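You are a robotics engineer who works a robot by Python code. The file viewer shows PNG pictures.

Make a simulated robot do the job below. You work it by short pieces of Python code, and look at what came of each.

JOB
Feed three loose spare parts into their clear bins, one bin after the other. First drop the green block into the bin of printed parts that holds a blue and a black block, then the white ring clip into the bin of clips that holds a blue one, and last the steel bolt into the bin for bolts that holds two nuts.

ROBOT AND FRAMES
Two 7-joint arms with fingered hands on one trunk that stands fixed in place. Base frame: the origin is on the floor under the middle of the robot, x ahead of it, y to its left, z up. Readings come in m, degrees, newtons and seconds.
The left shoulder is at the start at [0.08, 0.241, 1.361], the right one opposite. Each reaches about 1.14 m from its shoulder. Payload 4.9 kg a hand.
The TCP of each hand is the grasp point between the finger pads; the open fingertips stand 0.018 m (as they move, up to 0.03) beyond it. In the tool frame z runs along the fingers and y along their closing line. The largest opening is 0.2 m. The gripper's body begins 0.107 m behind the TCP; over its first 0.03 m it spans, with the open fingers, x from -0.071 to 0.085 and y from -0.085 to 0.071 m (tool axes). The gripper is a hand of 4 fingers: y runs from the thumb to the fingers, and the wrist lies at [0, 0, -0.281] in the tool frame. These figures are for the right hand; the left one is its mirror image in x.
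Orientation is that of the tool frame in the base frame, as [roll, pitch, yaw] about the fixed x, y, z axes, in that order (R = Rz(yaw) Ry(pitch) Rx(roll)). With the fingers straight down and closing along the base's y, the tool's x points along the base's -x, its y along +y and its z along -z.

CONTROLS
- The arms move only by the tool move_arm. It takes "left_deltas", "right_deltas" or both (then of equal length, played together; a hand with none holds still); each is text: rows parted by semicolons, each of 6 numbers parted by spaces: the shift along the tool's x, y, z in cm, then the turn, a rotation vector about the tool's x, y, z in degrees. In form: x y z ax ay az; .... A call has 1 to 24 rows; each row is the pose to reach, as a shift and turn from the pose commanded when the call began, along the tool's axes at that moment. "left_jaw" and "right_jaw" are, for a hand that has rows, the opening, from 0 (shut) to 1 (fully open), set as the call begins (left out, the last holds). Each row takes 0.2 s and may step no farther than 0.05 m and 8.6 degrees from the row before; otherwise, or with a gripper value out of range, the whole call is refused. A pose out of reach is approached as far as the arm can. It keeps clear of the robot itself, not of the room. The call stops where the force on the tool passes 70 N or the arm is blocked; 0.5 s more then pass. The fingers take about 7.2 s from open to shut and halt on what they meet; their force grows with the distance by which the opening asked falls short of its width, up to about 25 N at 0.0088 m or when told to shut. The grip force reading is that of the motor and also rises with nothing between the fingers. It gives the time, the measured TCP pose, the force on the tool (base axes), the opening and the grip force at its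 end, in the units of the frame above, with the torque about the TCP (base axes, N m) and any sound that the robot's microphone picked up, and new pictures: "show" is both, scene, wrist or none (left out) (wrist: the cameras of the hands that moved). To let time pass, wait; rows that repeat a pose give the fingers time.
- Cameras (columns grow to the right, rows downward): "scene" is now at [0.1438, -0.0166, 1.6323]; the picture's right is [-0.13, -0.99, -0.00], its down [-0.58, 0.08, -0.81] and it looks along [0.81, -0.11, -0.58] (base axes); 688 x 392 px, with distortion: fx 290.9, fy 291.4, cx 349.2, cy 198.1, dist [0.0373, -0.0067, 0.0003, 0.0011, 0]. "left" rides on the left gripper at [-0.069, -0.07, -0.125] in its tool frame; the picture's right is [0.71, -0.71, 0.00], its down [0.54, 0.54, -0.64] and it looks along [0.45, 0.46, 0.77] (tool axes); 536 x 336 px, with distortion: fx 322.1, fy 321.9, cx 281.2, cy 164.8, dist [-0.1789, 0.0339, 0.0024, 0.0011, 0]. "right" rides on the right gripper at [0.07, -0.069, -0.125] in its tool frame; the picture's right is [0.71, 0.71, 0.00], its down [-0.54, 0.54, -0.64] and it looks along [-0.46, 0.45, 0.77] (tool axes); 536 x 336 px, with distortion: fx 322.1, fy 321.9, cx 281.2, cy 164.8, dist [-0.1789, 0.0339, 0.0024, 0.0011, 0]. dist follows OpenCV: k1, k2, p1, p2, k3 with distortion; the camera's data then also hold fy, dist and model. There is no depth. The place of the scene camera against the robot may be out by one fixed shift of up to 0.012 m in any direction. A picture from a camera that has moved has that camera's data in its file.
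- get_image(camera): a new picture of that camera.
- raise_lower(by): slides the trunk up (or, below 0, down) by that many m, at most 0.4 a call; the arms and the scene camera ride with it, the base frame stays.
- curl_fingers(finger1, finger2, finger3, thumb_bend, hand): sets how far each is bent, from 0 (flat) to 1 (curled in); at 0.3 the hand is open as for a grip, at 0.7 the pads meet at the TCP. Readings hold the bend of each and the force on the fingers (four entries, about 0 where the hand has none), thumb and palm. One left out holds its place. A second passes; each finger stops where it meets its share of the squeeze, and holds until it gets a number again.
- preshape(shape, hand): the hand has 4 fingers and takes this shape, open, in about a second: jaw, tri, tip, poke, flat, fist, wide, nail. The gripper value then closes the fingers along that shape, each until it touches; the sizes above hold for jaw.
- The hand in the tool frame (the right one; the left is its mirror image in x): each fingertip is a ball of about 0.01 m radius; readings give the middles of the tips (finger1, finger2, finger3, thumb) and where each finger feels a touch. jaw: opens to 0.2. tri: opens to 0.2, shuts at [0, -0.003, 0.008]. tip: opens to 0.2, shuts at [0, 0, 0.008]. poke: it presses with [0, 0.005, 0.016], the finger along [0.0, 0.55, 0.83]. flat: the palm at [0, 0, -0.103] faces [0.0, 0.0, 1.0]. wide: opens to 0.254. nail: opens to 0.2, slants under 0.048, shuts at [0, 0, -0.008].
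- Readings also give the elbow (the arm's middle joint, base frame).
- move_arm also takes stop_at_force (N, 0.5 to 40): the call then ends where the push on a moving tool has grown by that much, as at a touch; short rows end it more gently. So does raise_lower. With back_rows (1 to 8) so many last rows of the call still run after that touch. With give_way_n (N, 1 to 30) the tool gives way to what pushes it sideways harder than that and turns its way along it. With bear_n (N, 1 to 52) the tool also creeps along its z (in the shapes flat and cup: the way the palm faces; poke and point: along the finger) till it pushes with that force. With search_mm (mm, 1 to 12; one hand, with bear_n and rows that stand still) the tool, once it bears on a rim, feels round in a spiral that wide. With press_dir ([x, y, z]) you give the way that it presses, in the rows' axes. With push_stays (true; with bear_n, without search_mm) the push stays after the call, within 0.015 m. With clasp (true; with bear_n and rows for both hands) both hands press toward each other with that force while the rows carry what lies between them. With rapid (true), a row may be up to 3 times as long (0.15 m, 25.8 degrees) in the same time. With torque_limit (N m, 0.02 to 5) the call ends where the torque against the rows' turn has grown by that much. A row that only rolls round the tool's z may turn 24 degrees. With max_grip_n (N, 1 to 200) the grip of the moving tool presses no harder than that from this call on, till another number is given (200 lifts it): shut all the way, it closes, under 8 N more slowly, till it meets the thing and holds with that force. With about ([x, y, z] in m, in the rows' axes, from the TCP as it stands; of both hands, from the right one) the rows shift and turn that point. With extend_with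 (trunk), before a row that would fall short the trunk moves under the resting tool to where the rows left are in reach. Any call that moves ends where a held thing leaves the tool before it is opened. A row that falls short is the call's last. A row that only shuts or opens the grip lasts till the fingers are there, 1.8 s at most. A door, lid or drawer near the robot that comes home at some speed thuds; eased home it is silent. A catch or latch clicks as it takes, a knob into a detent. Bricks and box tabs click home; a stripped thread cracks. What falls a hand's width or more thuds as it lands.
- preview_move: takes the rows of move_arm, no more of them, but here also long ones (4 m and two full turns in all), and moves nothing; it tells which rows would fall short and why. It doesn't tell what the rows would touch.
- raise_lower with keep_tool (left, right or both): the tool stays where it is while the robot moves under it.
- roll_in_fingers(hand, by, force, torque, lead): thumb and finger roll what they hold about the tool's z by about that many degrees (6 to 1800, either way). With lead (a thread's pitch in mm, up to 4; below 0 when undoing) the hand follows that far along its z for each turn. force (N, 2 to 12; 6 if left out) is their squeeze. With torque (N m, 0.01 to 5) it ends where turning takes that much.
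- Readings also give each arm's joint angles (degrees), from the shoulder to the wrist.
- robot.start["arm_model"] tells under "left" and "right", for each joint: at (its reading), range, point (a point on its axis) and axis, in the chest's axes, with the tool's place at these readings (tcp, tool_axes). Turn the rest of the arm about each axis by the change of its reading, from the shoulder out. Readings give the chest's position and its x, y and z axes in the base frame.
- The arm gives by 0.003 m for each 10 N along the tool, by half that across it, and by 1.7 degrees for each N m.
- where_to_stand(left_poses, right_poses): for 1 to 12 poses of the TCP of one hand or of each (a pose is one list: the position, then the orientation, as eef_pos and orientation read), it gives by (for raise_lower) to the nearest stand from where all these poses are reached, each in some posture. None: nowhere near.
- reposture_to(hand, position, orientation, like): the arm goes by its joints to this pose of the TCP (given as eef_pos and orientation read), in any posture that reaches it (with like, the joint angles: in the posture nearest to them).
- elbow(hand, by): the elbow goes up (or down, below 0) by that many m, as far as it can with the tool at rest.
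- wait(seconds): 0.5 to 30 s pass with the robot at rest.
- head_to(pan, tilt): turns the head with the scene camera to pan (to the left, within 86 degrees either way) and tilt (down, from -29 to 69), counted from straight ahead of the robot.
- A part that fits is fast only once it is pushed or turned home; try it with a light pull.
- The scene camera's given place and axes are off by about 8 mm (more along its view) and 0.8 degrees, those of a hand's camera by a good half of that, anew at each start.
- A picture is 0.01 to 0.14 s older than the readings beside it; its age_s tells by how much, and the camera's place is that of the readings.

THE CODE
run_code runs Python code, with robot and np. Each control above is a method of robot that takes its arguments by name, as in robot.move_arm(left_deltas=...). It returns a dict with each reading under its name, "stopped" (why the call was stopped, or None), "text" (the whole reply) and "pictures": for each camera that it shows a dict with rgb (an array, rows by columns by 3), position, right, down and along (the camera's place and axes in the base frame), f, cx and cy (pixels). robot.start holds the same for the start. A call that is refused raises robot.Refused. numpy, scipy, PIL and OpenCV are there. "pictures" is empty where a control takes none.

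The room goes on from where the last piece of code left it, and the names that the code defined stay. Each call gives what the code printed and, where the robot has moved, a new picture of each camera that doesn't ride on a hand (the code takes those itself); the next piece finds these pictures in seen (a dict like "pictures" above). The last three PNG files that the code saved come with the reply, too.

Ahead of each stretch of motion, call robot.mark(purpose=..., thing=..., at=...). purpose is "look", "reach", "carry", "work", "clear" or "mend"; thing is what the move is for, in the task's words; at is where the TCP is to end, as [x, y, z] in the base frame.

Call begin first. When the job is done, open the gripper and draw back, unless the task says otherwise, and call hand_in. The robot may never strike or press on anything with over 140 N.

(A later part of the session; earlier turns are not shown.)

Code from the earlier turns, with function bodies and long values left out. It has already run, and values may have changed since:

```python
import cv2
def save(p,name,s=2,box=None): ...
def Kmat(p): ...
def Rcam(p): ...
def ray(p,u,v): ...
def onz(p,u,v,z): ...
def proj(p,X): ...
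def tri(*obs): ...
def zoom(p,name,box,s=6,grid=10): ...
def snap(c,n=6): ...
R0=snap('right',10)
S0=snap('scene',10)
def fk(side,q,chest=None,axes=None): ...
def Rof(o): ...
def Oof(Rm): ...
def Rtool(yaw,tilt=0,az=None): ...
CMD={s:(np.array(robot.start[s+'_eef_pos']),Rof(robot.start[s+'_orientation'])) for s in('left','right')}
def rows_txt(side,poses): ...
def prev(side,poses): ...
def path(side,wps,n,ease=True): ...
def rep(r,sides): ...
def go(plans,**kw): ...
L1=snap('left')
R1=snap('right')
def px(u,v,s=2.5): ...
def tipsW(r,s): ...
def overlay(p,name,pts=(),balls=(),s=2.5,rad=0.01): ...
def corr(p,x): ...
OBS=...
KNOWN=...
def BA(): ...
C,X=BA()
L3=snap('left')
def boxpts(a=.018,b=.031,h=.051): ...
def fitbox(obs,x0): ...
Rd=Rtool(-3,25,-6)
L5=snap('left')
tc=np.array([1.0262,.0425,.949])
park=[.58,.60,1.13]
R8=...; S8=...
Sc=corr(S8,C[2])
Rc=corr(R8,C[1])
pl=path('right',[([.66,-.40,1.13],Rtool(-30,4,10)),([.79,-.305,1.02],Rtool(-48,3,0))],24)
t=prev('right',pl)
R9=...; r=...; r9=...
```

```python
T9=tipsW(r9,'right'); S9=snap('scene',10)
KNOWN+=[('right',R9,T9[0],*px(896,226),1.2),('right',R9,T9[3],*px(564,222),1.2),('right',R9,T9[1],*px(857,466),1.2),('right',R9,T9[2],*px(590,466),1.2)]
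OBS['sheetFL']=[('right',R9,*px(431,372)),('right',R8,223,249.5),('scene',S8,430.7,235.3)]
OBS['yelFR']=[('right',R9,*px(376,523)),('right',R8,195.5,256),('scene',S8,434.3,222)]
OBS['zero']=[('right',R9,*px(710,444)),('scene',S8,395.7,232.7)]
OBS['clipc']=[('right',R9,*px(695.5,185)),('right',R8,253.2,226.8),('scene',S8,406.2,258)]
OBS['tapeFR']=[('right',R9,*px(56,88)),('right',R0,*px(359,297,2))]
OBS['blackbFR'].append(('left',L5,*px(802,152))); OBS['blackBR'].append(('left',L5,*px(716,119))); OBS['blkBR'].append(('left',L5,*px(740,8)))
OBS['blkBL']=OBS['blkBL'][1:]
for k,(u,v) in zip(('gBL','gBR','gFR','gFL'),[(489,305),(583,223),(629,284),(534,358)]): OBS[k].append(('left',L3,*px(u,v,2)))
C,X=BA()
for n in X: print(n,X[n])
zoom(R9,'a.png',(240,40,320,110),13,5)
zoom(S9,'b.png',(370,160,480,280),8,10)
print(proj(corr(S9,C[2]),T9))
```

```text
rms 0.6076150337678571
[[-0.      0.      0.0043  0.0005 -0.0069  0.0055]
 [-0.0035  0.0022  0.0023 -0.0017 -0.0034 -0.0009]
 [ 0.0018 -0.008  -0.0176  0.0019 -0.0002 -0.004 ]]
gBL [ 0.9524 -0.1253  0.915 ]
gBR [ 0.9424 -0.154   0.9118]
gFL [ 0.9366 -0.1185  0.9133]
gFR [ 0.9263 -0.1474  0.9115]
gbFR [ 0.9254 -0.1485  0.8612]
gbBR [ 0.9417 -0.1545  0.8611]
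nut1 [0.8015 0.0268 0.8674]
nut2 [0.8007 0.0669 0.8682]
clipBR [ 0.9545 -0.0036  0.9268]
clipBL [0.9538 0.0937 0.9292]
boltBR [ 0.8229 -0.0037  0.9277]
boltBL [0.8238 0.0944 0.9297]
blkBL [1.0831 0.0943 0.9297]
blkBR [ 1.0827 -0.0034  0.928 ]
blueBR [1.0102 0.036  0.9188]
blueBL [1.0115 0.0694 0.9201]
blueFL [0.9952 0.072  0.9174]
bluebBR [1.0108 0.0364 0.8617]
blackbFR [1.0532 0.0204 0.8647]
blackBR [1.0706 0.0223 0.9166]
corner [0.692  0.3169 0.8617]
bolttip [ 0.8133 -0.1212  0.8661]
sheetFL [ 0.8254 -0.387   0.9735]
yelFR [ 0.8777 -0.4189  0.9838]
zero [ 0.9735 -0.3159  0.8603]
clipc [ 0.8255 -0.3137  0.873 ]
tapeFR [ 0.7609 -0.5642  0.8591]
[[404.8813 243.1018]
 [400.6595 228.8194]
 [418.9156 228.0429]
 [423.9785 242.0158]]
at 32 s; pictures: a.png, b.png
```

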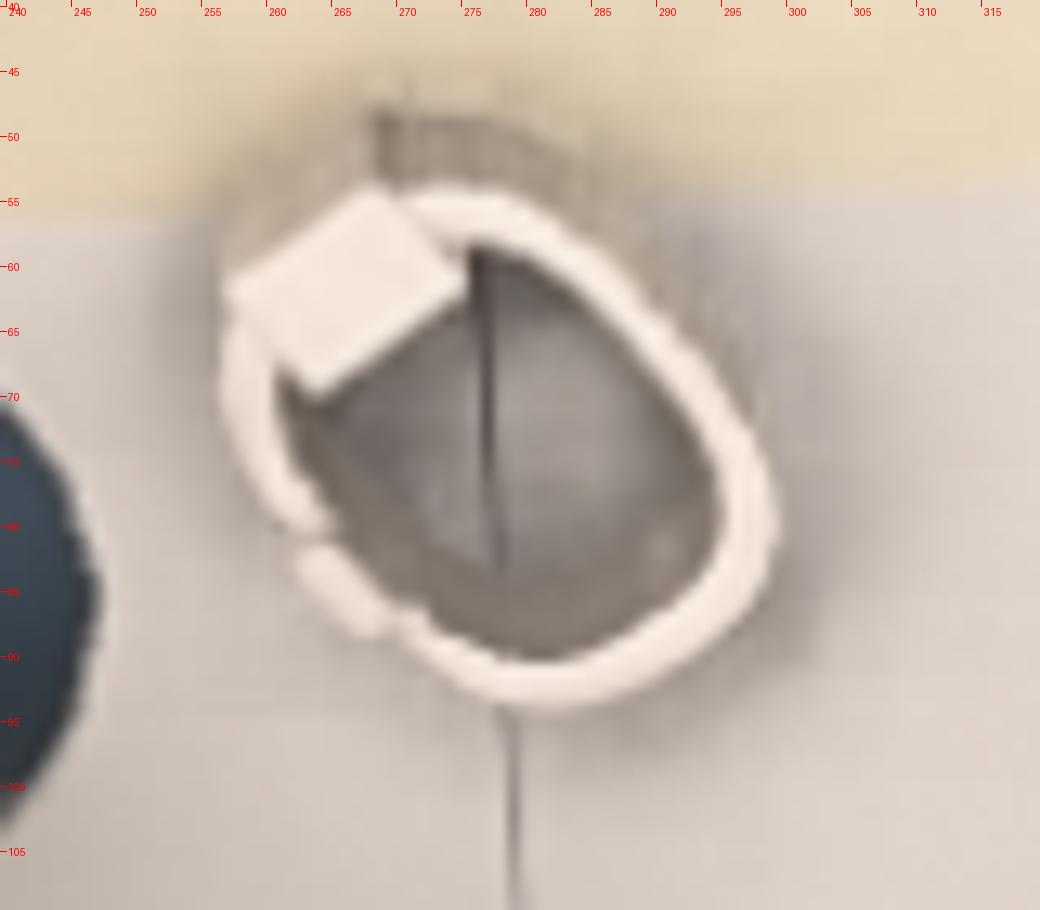

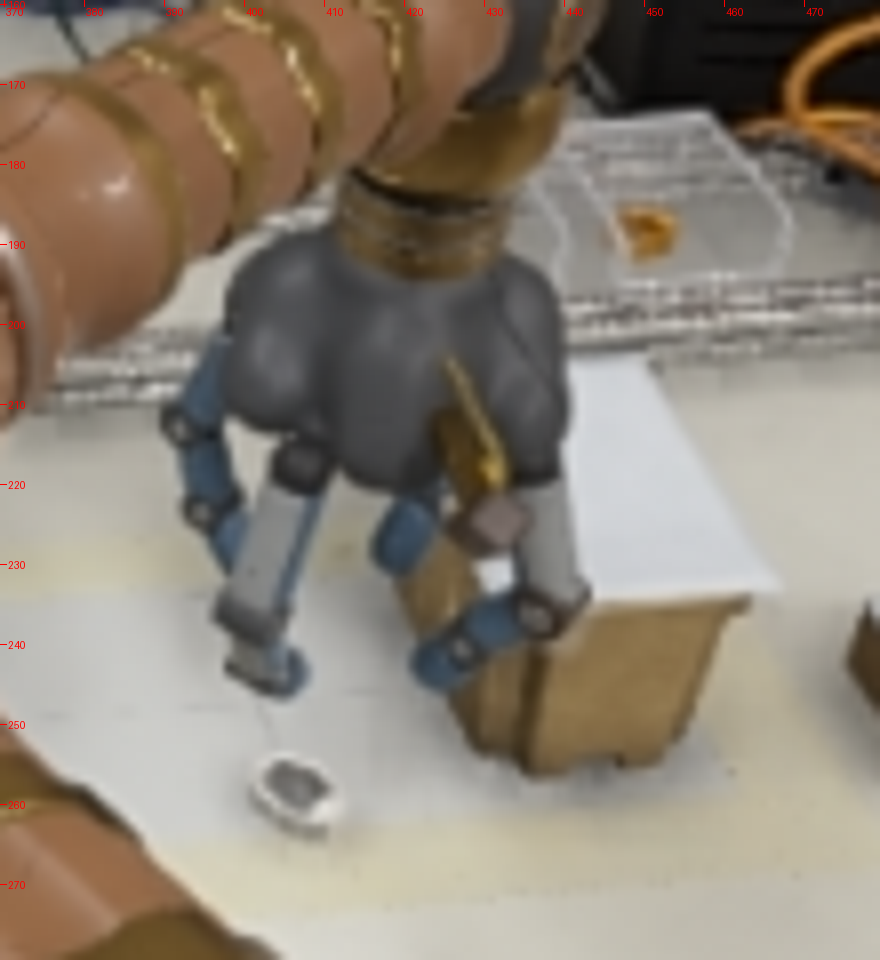

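```python
Rc=corr(R9,C[1]); Sc=corr(S9,C[2])
out=[(256.3,62),(268.3,53.5),(275,53.8),(281,56),(287,61.5),(292.5,67.5),(297.5,74),(299.3,80),(298,85.5),(292,90.5),(286,93.5),(280,94),(275,92),(270,88.7),(262.5,82),(258,75),(256.3,69)]
W=np.array([onz(Rc,u,v,.874) for u,v in out]); print(cv2.minAreaRect((W[:,:2]*1000).astype(np.float32)), cv2.fitEllipse((W[:,:2]*1000).astype(np.float32)))
d=W[1]-W[0]; print('flat end dir',np.degrees(np.arctan2(d[1],d[0])),(W[0]+W[1])/2)
b=onz(Rc,268.3,48,.861); print('base corner',b,[ (z,onz(Rc,268.3,53.7,z)) for z in (.871,.873,.875,.877)])
Rt=Rof(r9['right_orientation'])
for n,l,ss in [('thumb distal',(518,200),(427.5,240.5)),('thumb mid',(282,199),(436.7,236.2))]:
    Xw,e=tri((Rc,*px(*l)),(Sc,*ss)); print(n,Rt.T@(Xw-r9['right_eef_pos']),e)
def ontool(p,rr,side,u,v,ax,val):
    o,d=ray(p,u,v); Rt=Rof(rr[side+'_orientation']); o=Rt.T@(o-rr[side+'_eef_pos']); d=Rt.T@d; return o+d*(val-o[ax])/d[ax]
for n,u,v in [('f3 distal',491,546),('f3 mid',410,725),('f1 distal',981,157),('f1 mid',1184,216)]:
    print(n,[ontool(Rc,r9,'right',*px(u,v),1,y) for y in (-.011,-.014)])
print('f3 mid disc outer',ontool(Rc,r9,'right',*px(385,757),1,-.013))
print('box base',onz(Rc,*px(500,322),.861),onz(Rc,*px(531,435),.861),'sheet edge',onz(Rc,*px(471,500),.9735))
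```

```text
((825.851318359375, -314.34869384765625), (43.435237884521484, 30.50675392150879), 37.10377883911133) ((825.6101684570312, -314.0745544433594), (31.798736572265625, 46.91352462768555), 126.49864196777344)
flat end dir 123.30622037604434 [ 0.8083 -0.3264  0.874 ]
base corner [ 0.8049 -0.3212  0.861 ] [(0.871, array([ 0.8061, -0.321 ,  0.871 ])), (0.873, array([ 0.8052, -0.3208,  0.873 ])), (0.875, array([ 0.8043, -0.3207,  0.875 ])), (0.877, array([ 0.8035, -0.3206,  0.877 ]))]
thumb distal [ 0.0095 -0.0549 -0.0149] [0.0003, 0.0003]
thumb mid [ 0.0111 -0.0785 -0.0507] [0.0001, 0.0001]
f3 distal [array([-0.0601, -0.011 , -0.0127]), array([-0.0538, -0.014 , -0.0182])]
f3 mid [array([-0.077 , -0.011 , -0.0489]), array([-0.0698, -0.014 , -0.0526])]
f1 distal [array([ 0.062 , -0.011 , -0.0128]), array([ 0.0621, -0.014 , -0.0184])]
f1 mid [array([ 0.0759, -0.011 , -0.0505]), array([ 0.0754, -0.014 , -0.0542])]
f3 mid disc outer [-0.0802 -0.013  -0.0555]
box base [ 0.8915 -0.4037  0.861 ] [ 0.9615 -0.404   0.861 ] sheet edge [ 0.8798 -0.3896  0.9735]
at 32 s; pictures: none, as the robot has not moved
```

```python
Rk=Rtool(-51,0)
robot.mark(purpose='reach',thing='white ring clip',at=[.8257,-.3138,.879])
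pl=path('right',[([.812,-.298,.955],Rtool(-50,1,0)),([.822,-.305,.913],Rk),([.8257,-.3138,.895],Rk)],13)
t=prev('right',pl); print(t)
r=go({'right':pl},right_jaw=0.275); r10=r
R10=snap('right'); overlay(corr(R10,C[1]),'a.png',pts=W,balls=tipsW(r,'right'))
S10=snap('scene'); zoom(S10,'b.png',(360,180,480,290),8,10)
print(tipsW(r,'right'))
```

```text
every row is in reach
right fingertips at the last pose, as now bent (base frame): [[0.799, -0.28, 0.889], [0.859, -0.286, 0.889], [0.853, -0.347, 0.889], [0.792, -0.34, 0.889]]
t 34.7 stopped None chest [0.0081, 0.0009, 1.3601]
  right eef_pos [0.8249, -0.3134, 0.8977]
  right orientation [-179.9, 0.2, 128.9]
  right contact_force [-0.1, 0.2, -0.3]
  right width 0.0541
  right grip_force 0.0
  right bend [0.59, 0.59, 0.59, 0.59]
  right finger forces [0.1, 0.1, 0.0, 0.1, 0.0, 0.0]
  right fingertips [[0.0368, 0.0002, 0.007], [0.0001, 0.0375, 0.0075], [-0.037, -0.0001, 0.008], [0.0004, -0.0369, 0.0081]]
  right joint angles [-27.2, 78.4, 97.0, 66.9, 98.1, 78.7, 99.9]
  right elbow [0.4877, -0.0778, 1.2669]
  extra right joints allow a turn about the tool's z of [70.0, -280.0]
[[ 0.802  -0.2847  0.8906]
 [ 0.854  -0.2898  0.8901]
 [ 0.8481 -0.3423  0.8898]
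 [ 0.7959 -0.3363  0.8897]]
at 35 s; pictures: scene, a.png, b.png
```

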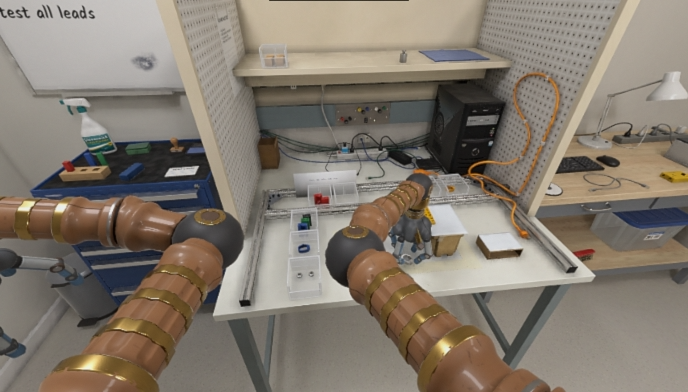

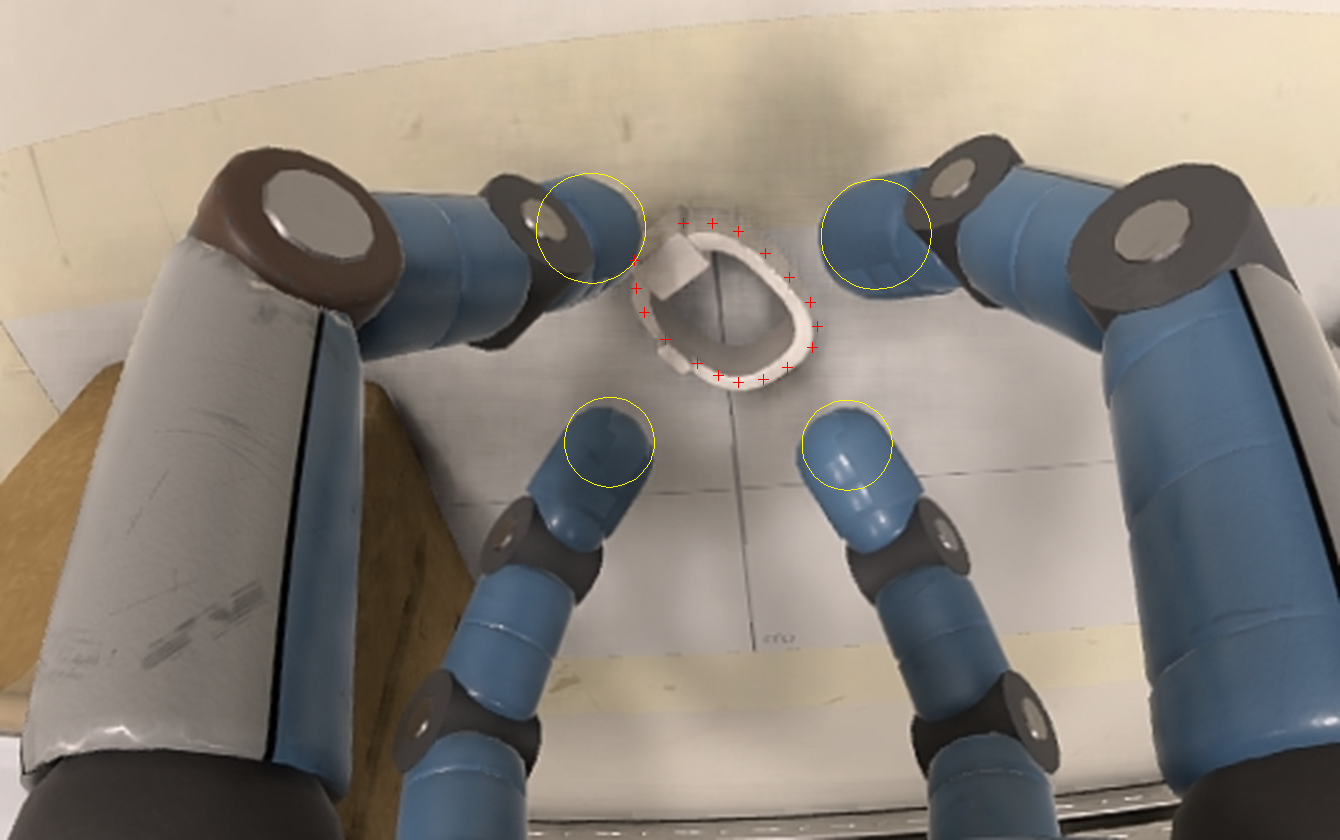

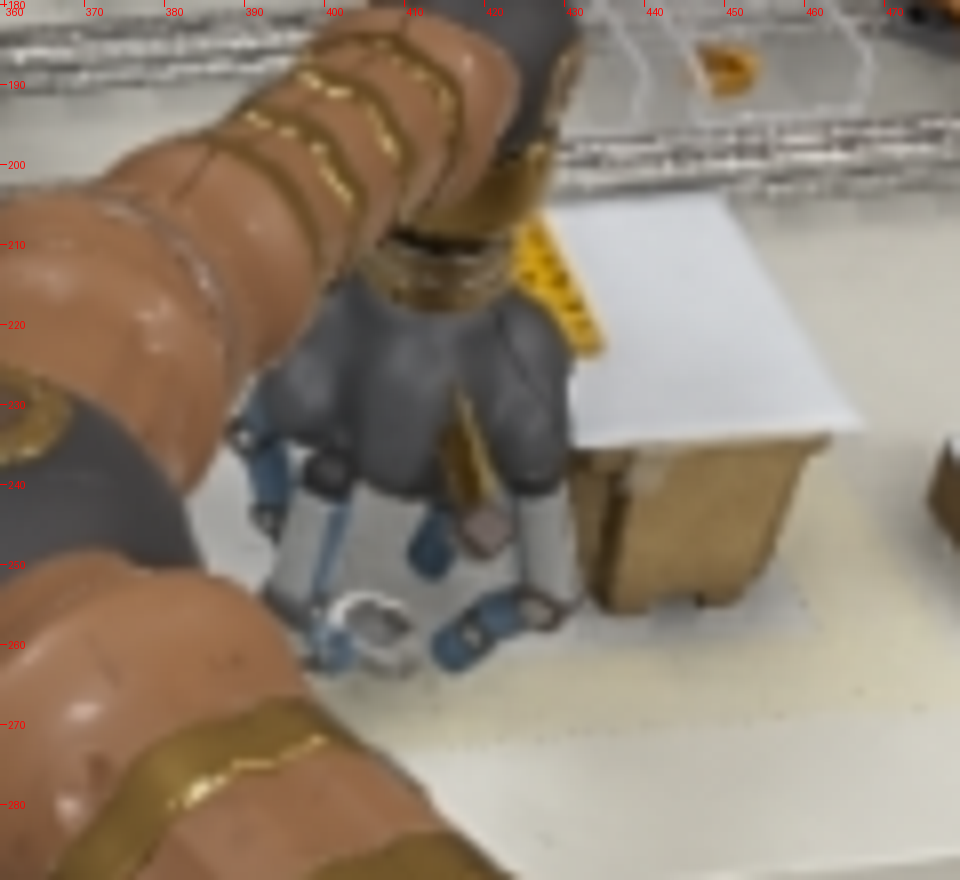

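```python
pl=[(np.array([.8262,-.3141,z]),Rk) for z in (.890,.8855,.882,.8795,.8778,.8765,.8755,.8745)]
r=go({'right':pl},stop_at_force=2.5); r11=r
print(r['text'][:400])
R11=snap('right'); overlay(corr(R11,C[1]),'a.png',pts=W,balls=tipsW(r,'right'))
S11=snap('scene'); zoom(S11,'b.png',(360,180,480,290),8,10)
print(tipsW(r,'right'))
```

```text
resync right [ 0.8262 -0.3141  0.8745]
t 36.6 stopped stopped in row 7 (right hand): the force on the tool changed by as much as was asked; the commanded pose now lies on the row's line, as far along as the tool got chest [0.0079, 0.0009, 1.3601]
  right eef_pos [0.8259, -0.3145, 0.8795]
  right orientation [-179.9, 0.2, 128.9]
  right contact_force [0.8, 0.3, 1.2]
  right width 0.0546
  right grip_force 0.1
  right bend [0.59, 0.59, 0.59, 0.59]
  right finger forces [0.3, 0.1, 0.0, 0.0, 0.8, 0.1]
  right fingertips [[0.0368, 0.0002, 0.007], [0.0001, 0.0375, 0.0075], [-0.037, -0.0001, 0.008], [0.0004, -0.0369, 0.0081]]
  right joint angles [-26.5, 77.3, 97.6, 65.2, 98.5, 77.6, 100.6]
  right elbow [0.4874, -0.0863, 1.2562]
  extra right_touch [[0.0347, 0.0043, 0.0194], None, None, [0.0024, -0.039, 0.0204]]
  extra right joints allow a turn about the tool's z of [70.0, -280.0]
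  extra stopped in row 7 (right hand) the force on the tool changed by as much as was asked; the commanded pose now lies on the row's line, as far along as the tool got
time: 36.6
left_eef_pos: [0.5786, 0.6031, 1.1284]
left_orientation: [-179.6, 12.1, -146.8]
left_contact_force: [0.4, 0.3, 0.5]
left_moment: [0.0, 0.0, 0.0]
left_width: 0.1797
left_grip_force: 0.0
left_shape: jaw
left_bend: [0.34, 0.34, 0.34, 0.35]
left_finger forces: [0.0, 0.0, 0.0, 0.0, 0.0, 0.0]
left_fingertips: [[-0.0986, 0.0001, 0.0091], [0.0, 0.0999, 0.0075], [0.0991, 0.0003, 0.009], [-0.0004
[[ 0.803  -0.2858  0.8724]
 [ 0.855  -0.2909  0.8719]
 [ 0.8491 -0.3434  0.8716]
 [ 0.7969 -0.3374  0.8715]]
at 37 s; pictures: scene, a.png, b.png
```

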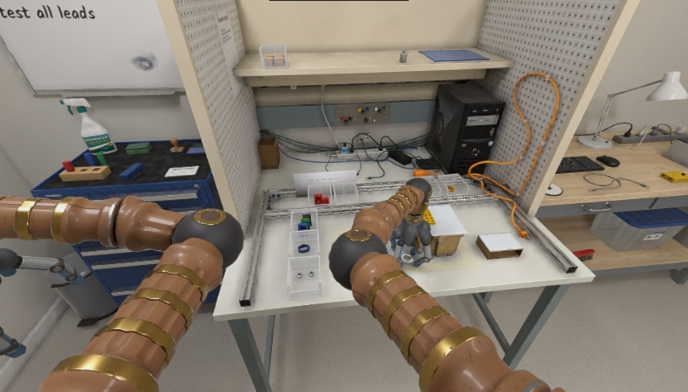

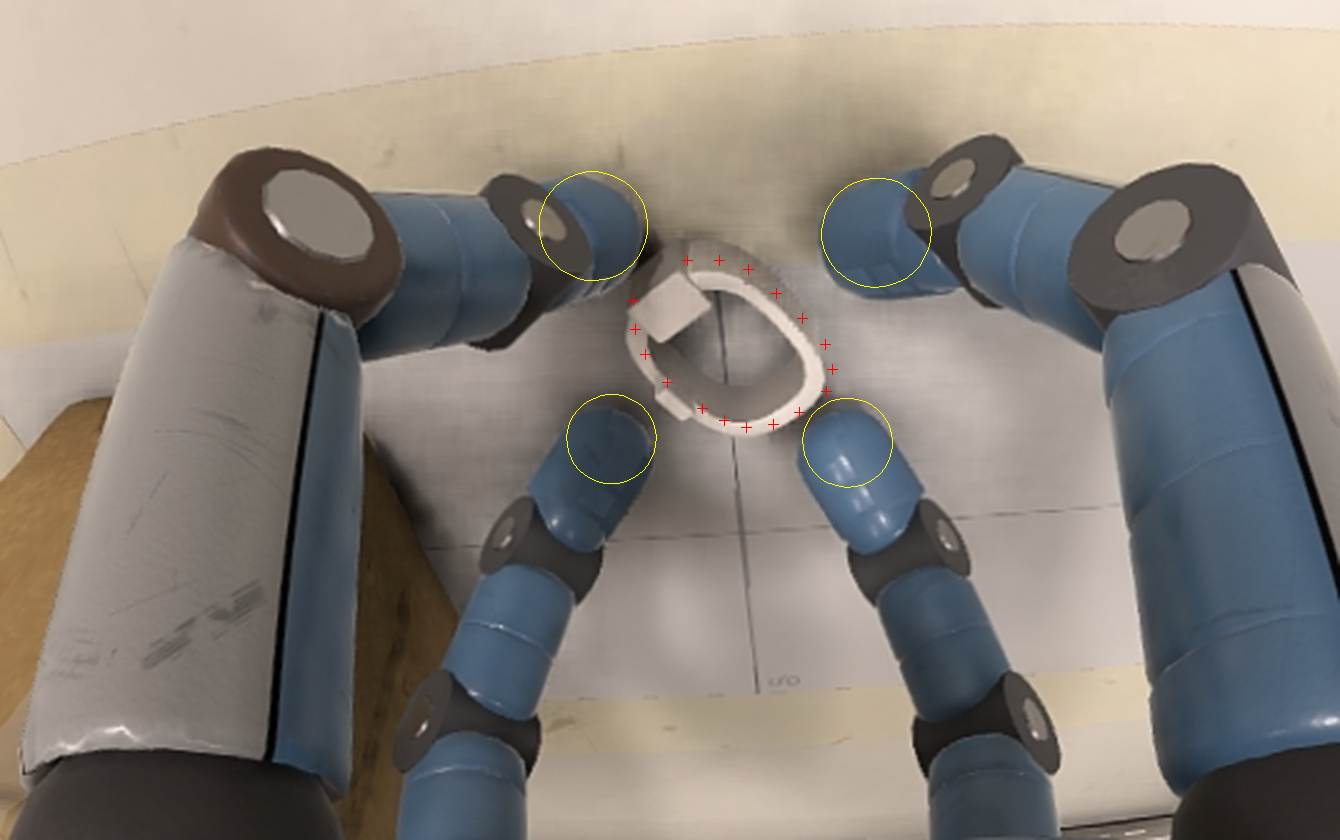

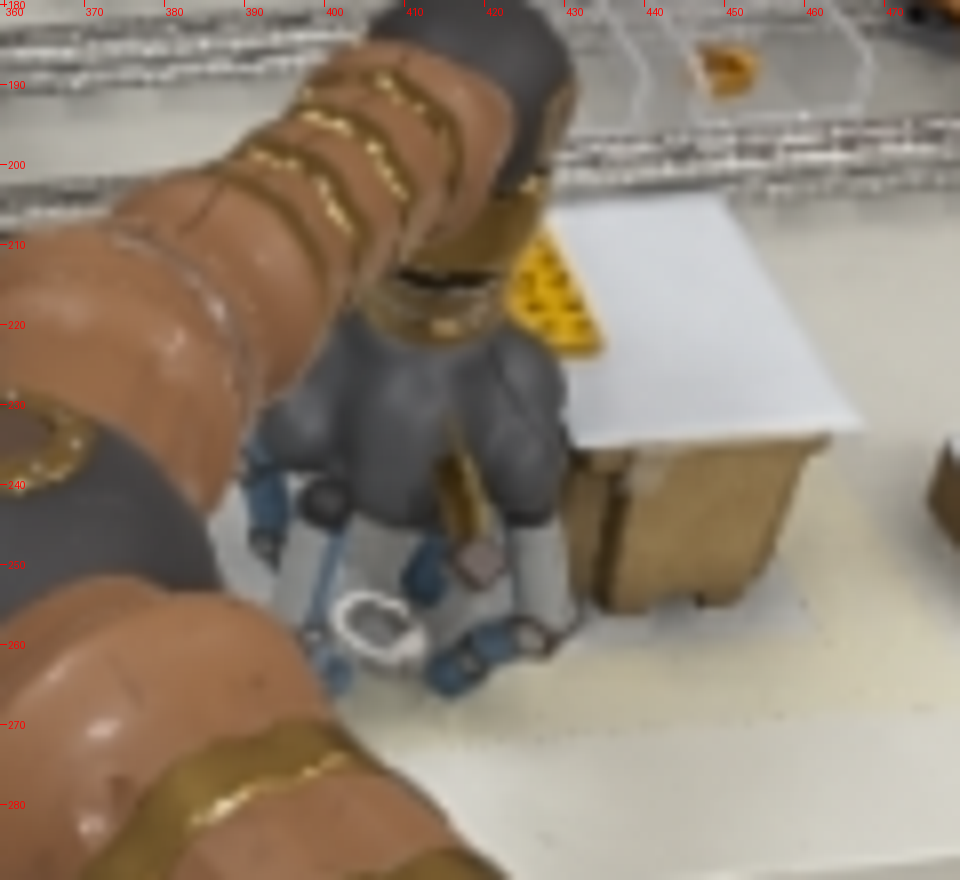

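```python
r=go({'right':[CMD['right']]},right_jaw=0.0,max_grip_n=9); r12=r
R12=snap('right'); save(R12,'a.png',2.5)
```

```text
t 38.5 stopped None chest [0.008, 0.0008, 1.3601]
  right eef_pos [0.8257, -0.3147, 0.8798]
  right orientation [-179.8, 0.2, 128.9]
  right contact_force [-1.0, -0.6, 1.5]
  right width 0.0378
  right grip_force 8.8
  right bend [0.64, 0.63, 0.65, 0.62]
  right finger forces [7.9, 6.0, 6.7, 0.0, 5.5, 0.0]
  right fingertips [[0.0241, 0.0006, 0.0076], [-0.0005, 0.0287, 0.0064], [-0.0224, -0.0017, 0.0073], [-0.0007, -0.0268, 0.0068]]
  right joint angles [-26.5, 77.3, 97.6, 65.3, 98.5, 77.6, 100.5]
  right elbow [0.4862, -0.0813, 1.2559]
  extra left_mean force [0.14, 0.01, 0.17]
  extra right_mean force [-0.15, -0.02, 1.26]
  extra right_touch [[0.0171, 0.0004, 0.0075], [-0.0017, 0.0218, 0.0063], [-0.0152, -0.0022, 0.0069], [0.0021, -0.0203, 0.0068]]
  extra right joints allow a turn about the tool's z of [70.0, -280.0]
at 39 s; pictures: scene, a.png
```

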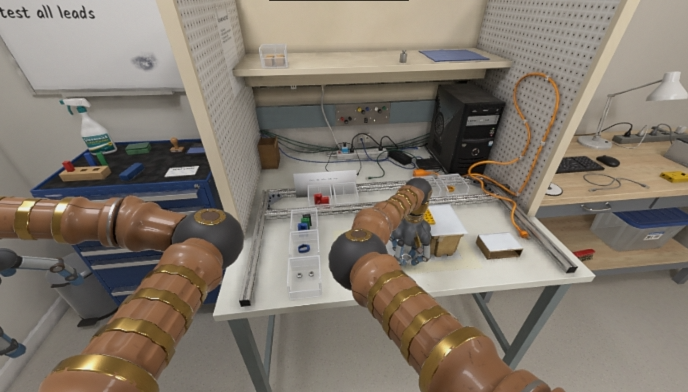

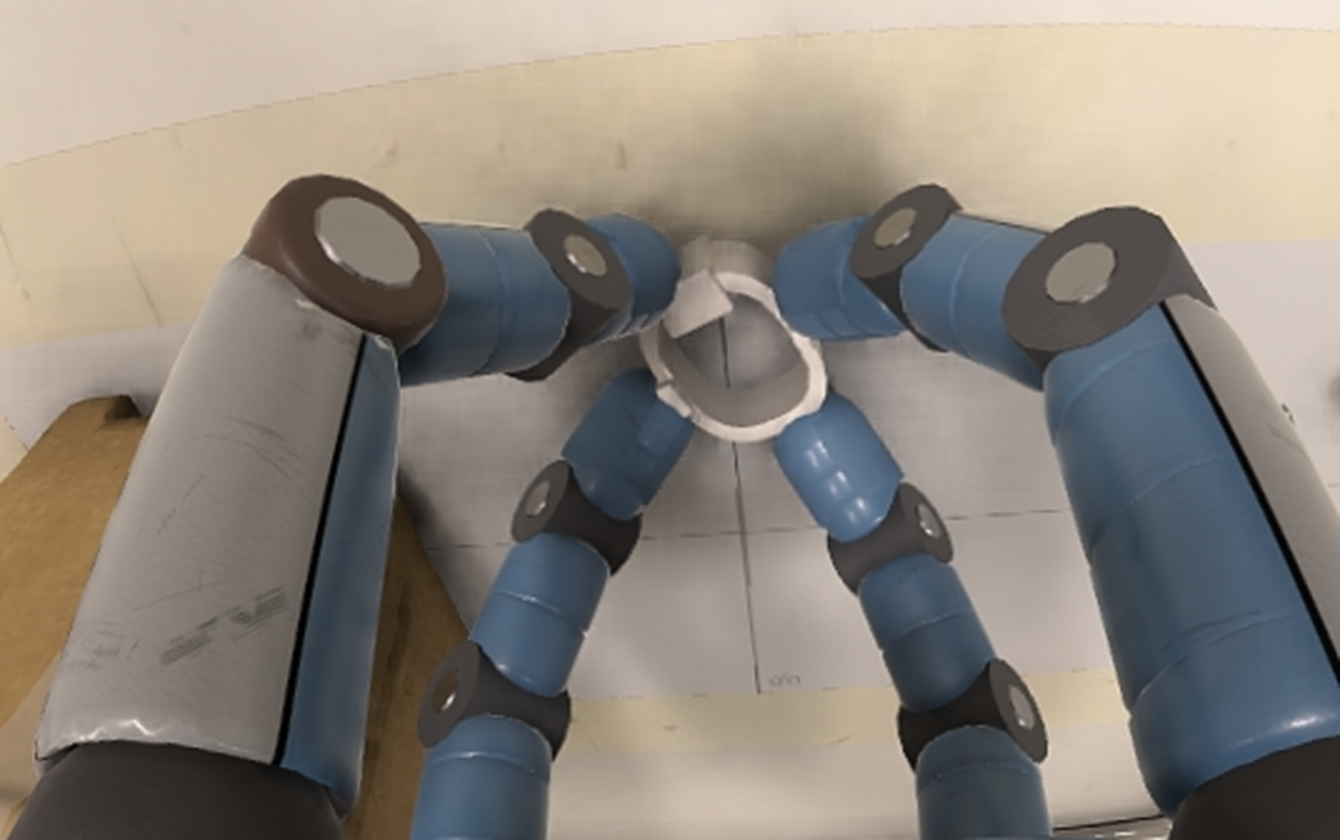

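```python
Lc=corr(L1,C[0]); print('blue ring',[onz(Lc,*px(u,v),.876) for u,v in [(706,262),(690,298),(665,320),(624,280),(650,232)]])
Sc=corr(S8,C[2]); print('bolt bin front top',tri((Sc,318.7,289),(corr(R1,C[1]),369.5,266.5)),onz(Sc,287,292.3,.903),'base',onz(Sc,287.5,299.5,.86),onz(Sc,319.5,296,.86))
Rq=Rtool(-45,5,10); tq=np.array([.878,.045,.941])
pl=path('right',[([.8255,-.311,.905],Rk),([.828,-.27,.965],Rk),([.845,-.12,.995],Rtool(-48,3,10)),([.870,.015,.992],Rq),(tq+[0,0,.03],Rq)],24)
t=prev('right',pl+[(tq,Rq)] if len(pl)<24 else pl[1:]+[(tq,Rq)]); print(t)
if t.startswith('every'):
    robot.mark(purpose='carry',thing='white ring clip',at=tq.tolist())
    r=go({'right':pl}); r13=r
    R13=snap('right'); overlay(corr(R13,C[1]),'a.png',pts=[X[k] for k in('clipBR','clipBL','boltBR','boltBL')]+[[.842,-.004,.903],[.842,.094,.903],[.878,.045,.863]],balls=tipsW(r,'right'))
```

```text
blue ring [array([0.9092, 0.0344, 0.876 ]), array([0.9063, 0.0528, 0.876 ]), array([0.9102, 0.0689, 0.876 ]), array([0.9359, 0.0642, 0.876 ]), array([0.9372, 0.0379, 0.876 ])]
bolt bin front top (array([0.7163, 0.0014, 0.8932]), [0.0001, 0.0001]) [0.7095 0.0968 0.903 ] base [0.7156 0.1005 0.86  ] [0.7153 0.0007 0.86  ]
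every row is in reach
right fingertips at the last pose, as now bent (base frame): [[0.862, 0.064, 0.932], [0.899, 0.066, 0.936], [0.892, 0.029, 0.935], [0.859, 0.027, 0.932]]
resync right [0.878 0.045 0.971]
t 40.8 stopped stopped in row 10 (right hand): the held thing left the tool; the commanded pose is now the measured one chest [0.0083, 0.0034, 1.36]
  right eef_pos [0.8331, -0.2142, 0.9842]
  right orientation [179.0, 0.6, 130.0]
  right contact_force [0.2, 0.0, -0.1]
  right width 0.0255
  right grip_force 0.1
  right bend [0.67, 0.64, 0.67, 0.64]
  right finger forces [0.0, 0.0, 0.1, 0.0, 0.0, 0.1]
  right fingertips [[0.018, -0.0002, 0.0071], [-0.0002, 0.0238, 0.0086], [-0.0182, 0.0, 0.008], [0.0003, -0.0242, 0.0085]]
  right joint angles [-36.3, 84.8, 94.9, 71.6, 94.5, 82.7, 104.0]
  right elbow [0.4626, -0.0124, 1.315]
  extra right joints allow a turn about the tool's z of [60.0, -280.0]
  extra heard thud
  extra stopped in row 10 (right hand) the held thing left the tool; the commanded pose is now the measured one
at 42 s; pictures: scene, a.png
```

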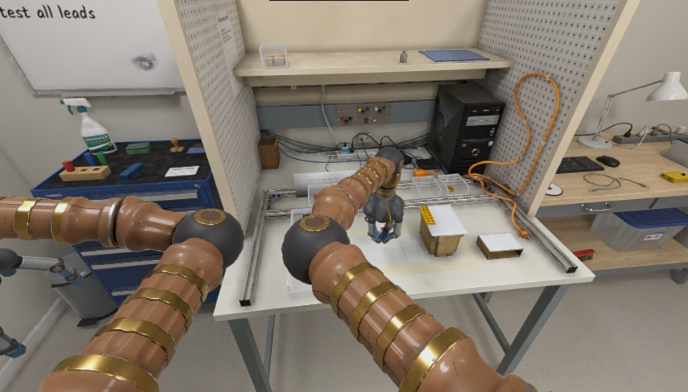

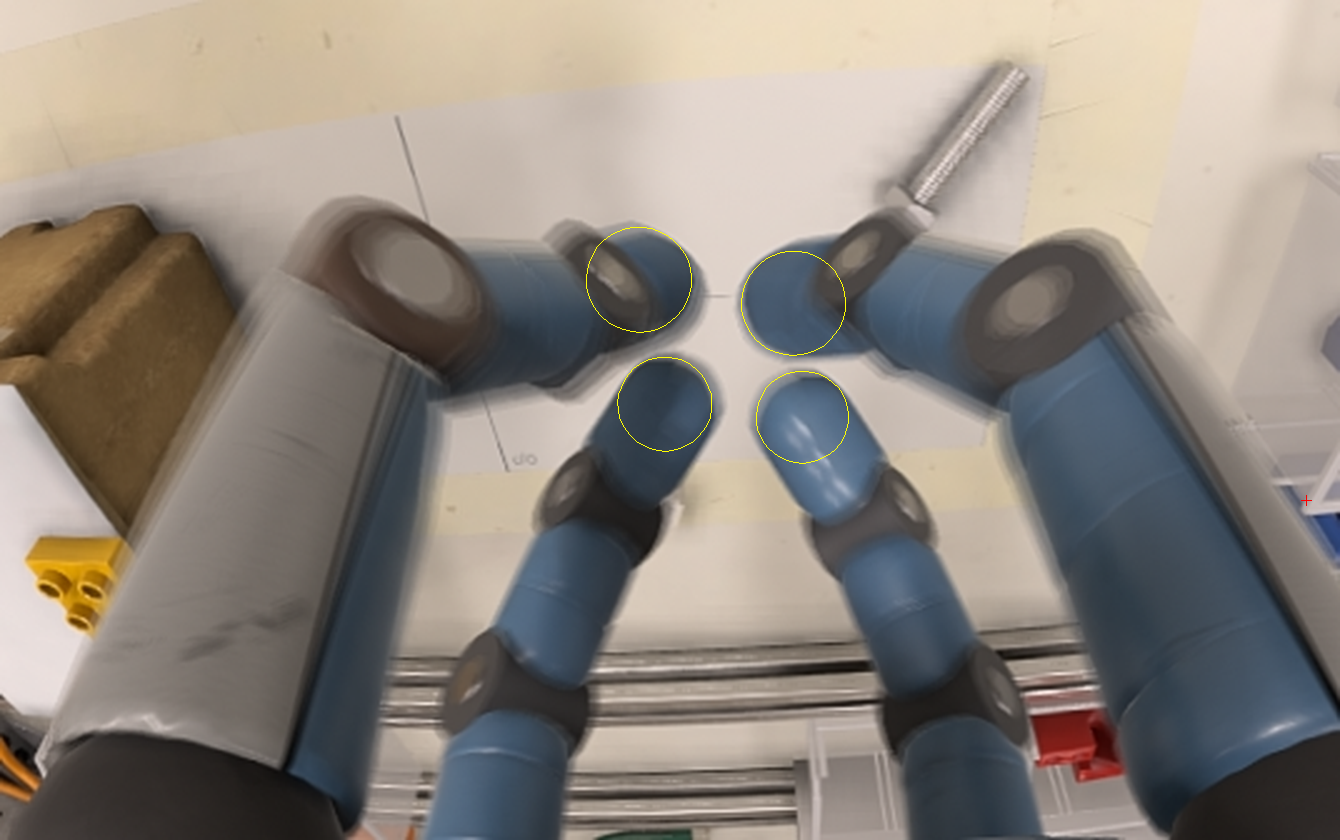

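```python
R14=snap('right',4); save(R14,'a.png',2.5)
S14=snap('scene',6); zoom(S14,'b.png',(320,160,480,300),7,10)
L14=snap('left',2); zoom(R14,'c.png',(200,150,320,260),8,10)
print(onz(corr(R14,C[1]),*px(675,510),.87))
```

```text
[ 0.9961 -0.2447  0.87  ]
at 42 s; pictures: a.png, b.png, c.png
```

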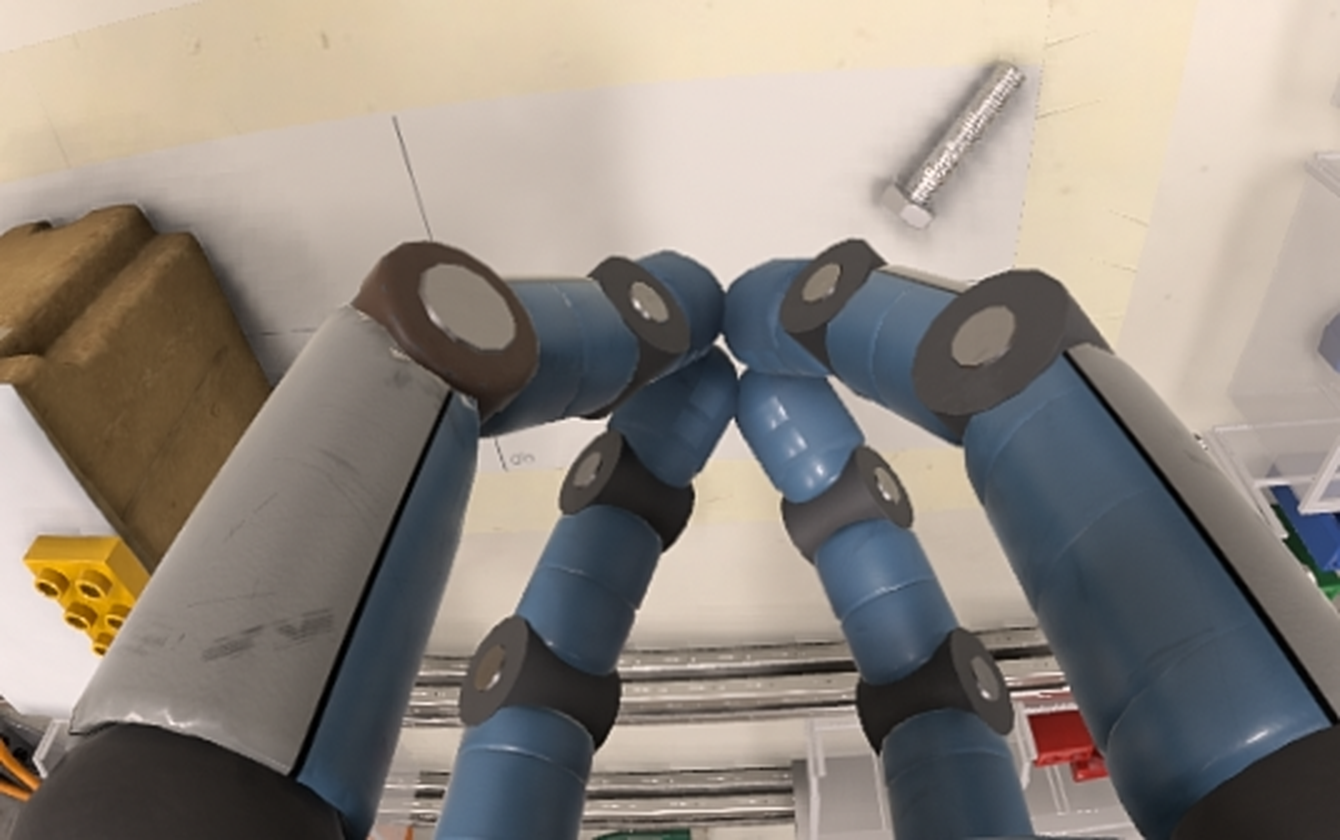

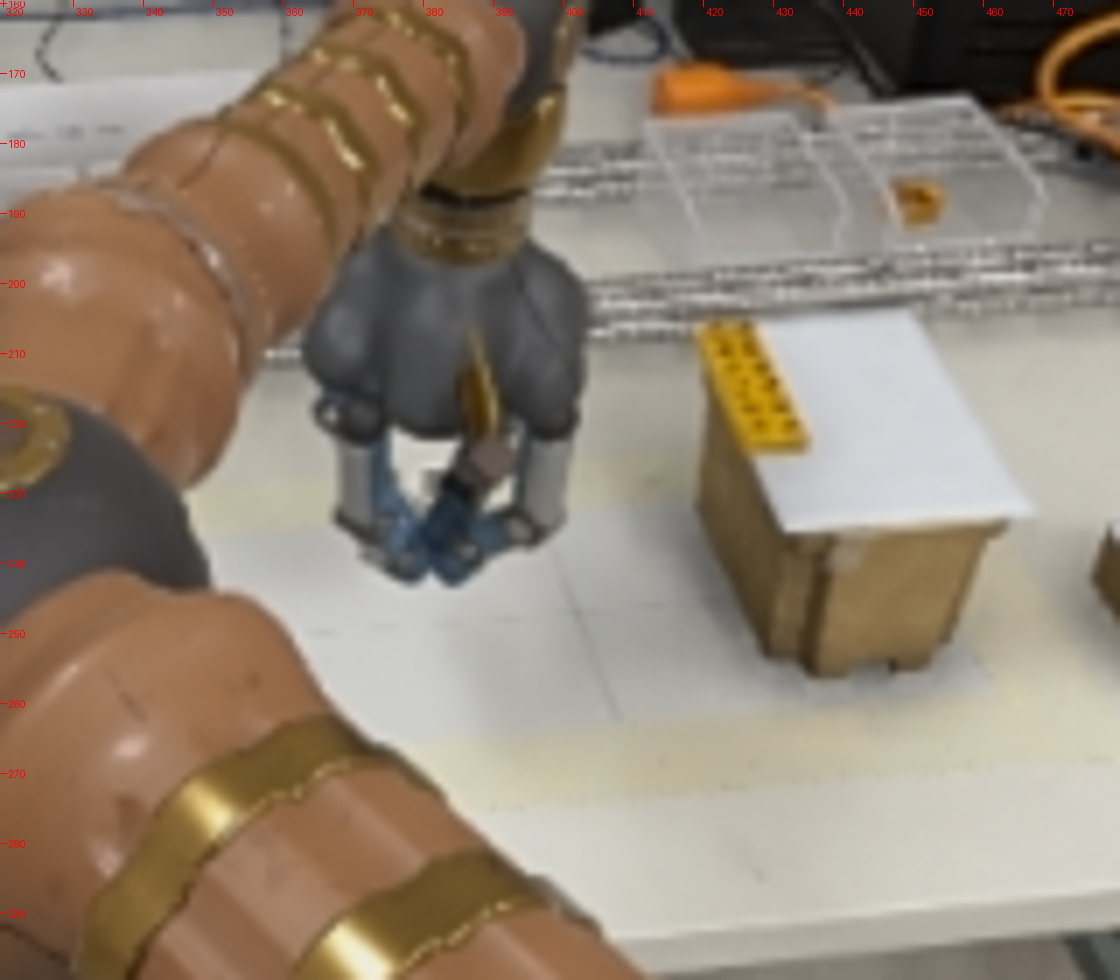

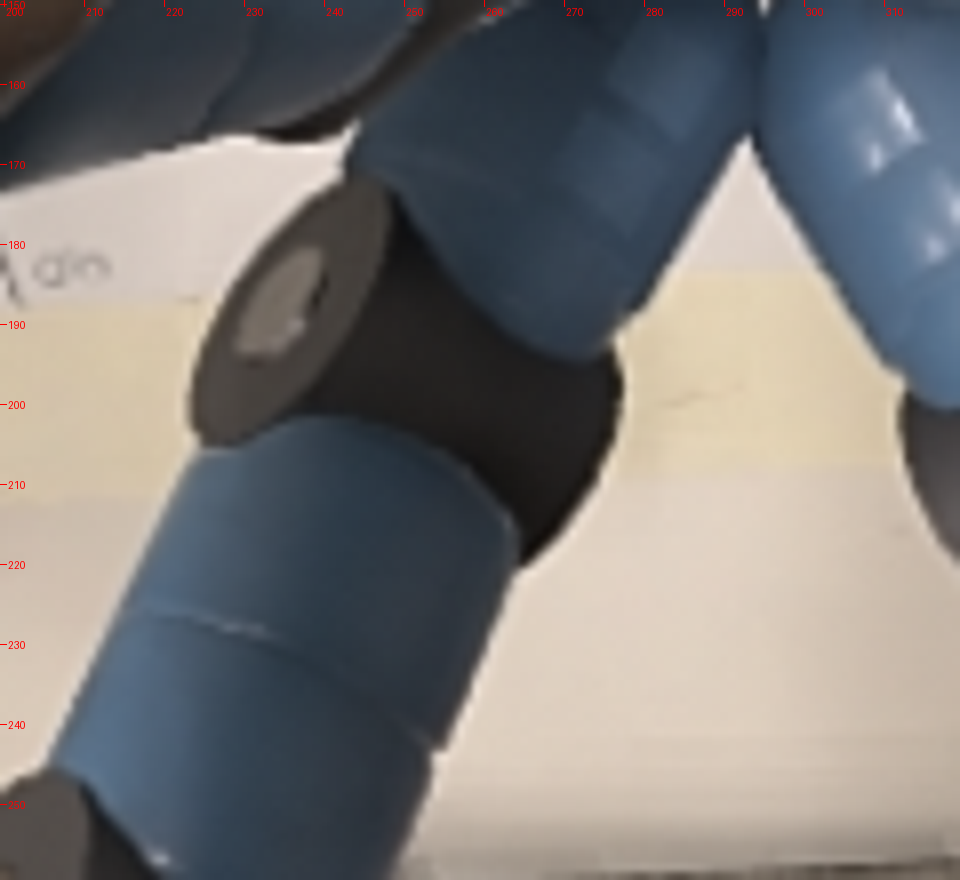

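```python
robot.mark(purpose='mend',thing='white ring clip',at=[.99,-.26,.875])
r=robot.preshape(shape='nail',hand='right'); rep(r,['right']); r15=r
R15=snap('right',6); save(R15,'a.png',2.5)
S15=snap('scene',6); zoom(S15,'b.png',(320,160,480,300),7,10)
zoom(R15,'c.png',(215,165,295,235),13,5)
```

```text
t 42.4 stopped None chest [0.0081, 0.0014, 1.3597]
  right eef_pos [0.8334, -0.2144, 0.9843]
  right orientation [179.0, 0.4, 130.1]
  right contact_force [0.2, 0.1, 0.5]
  right width 0.1886
  right grip_force 0.0
  right bend [0.07, 0.32, 0.0, 0.33]
  right finger forces [0.1, 0.0, 0.0, 0.0, 0.0, 0.0]
  right fingertips [[0.138, 0.001, -0.0073], [-0.0002, 0.1057, 0.0099], [-0.1434, 0.0, -0.0096], [0.0, -0.1054, 0.0096]]
  right joint angles [-36.2, 84.8, 95.0, 71.5, 94.5, 82.8, 104.0]
  right elbow [0.4616, -0.0117, 1.3177]
at 43 s; pictures: scene, a.png, b.png, c.png
```

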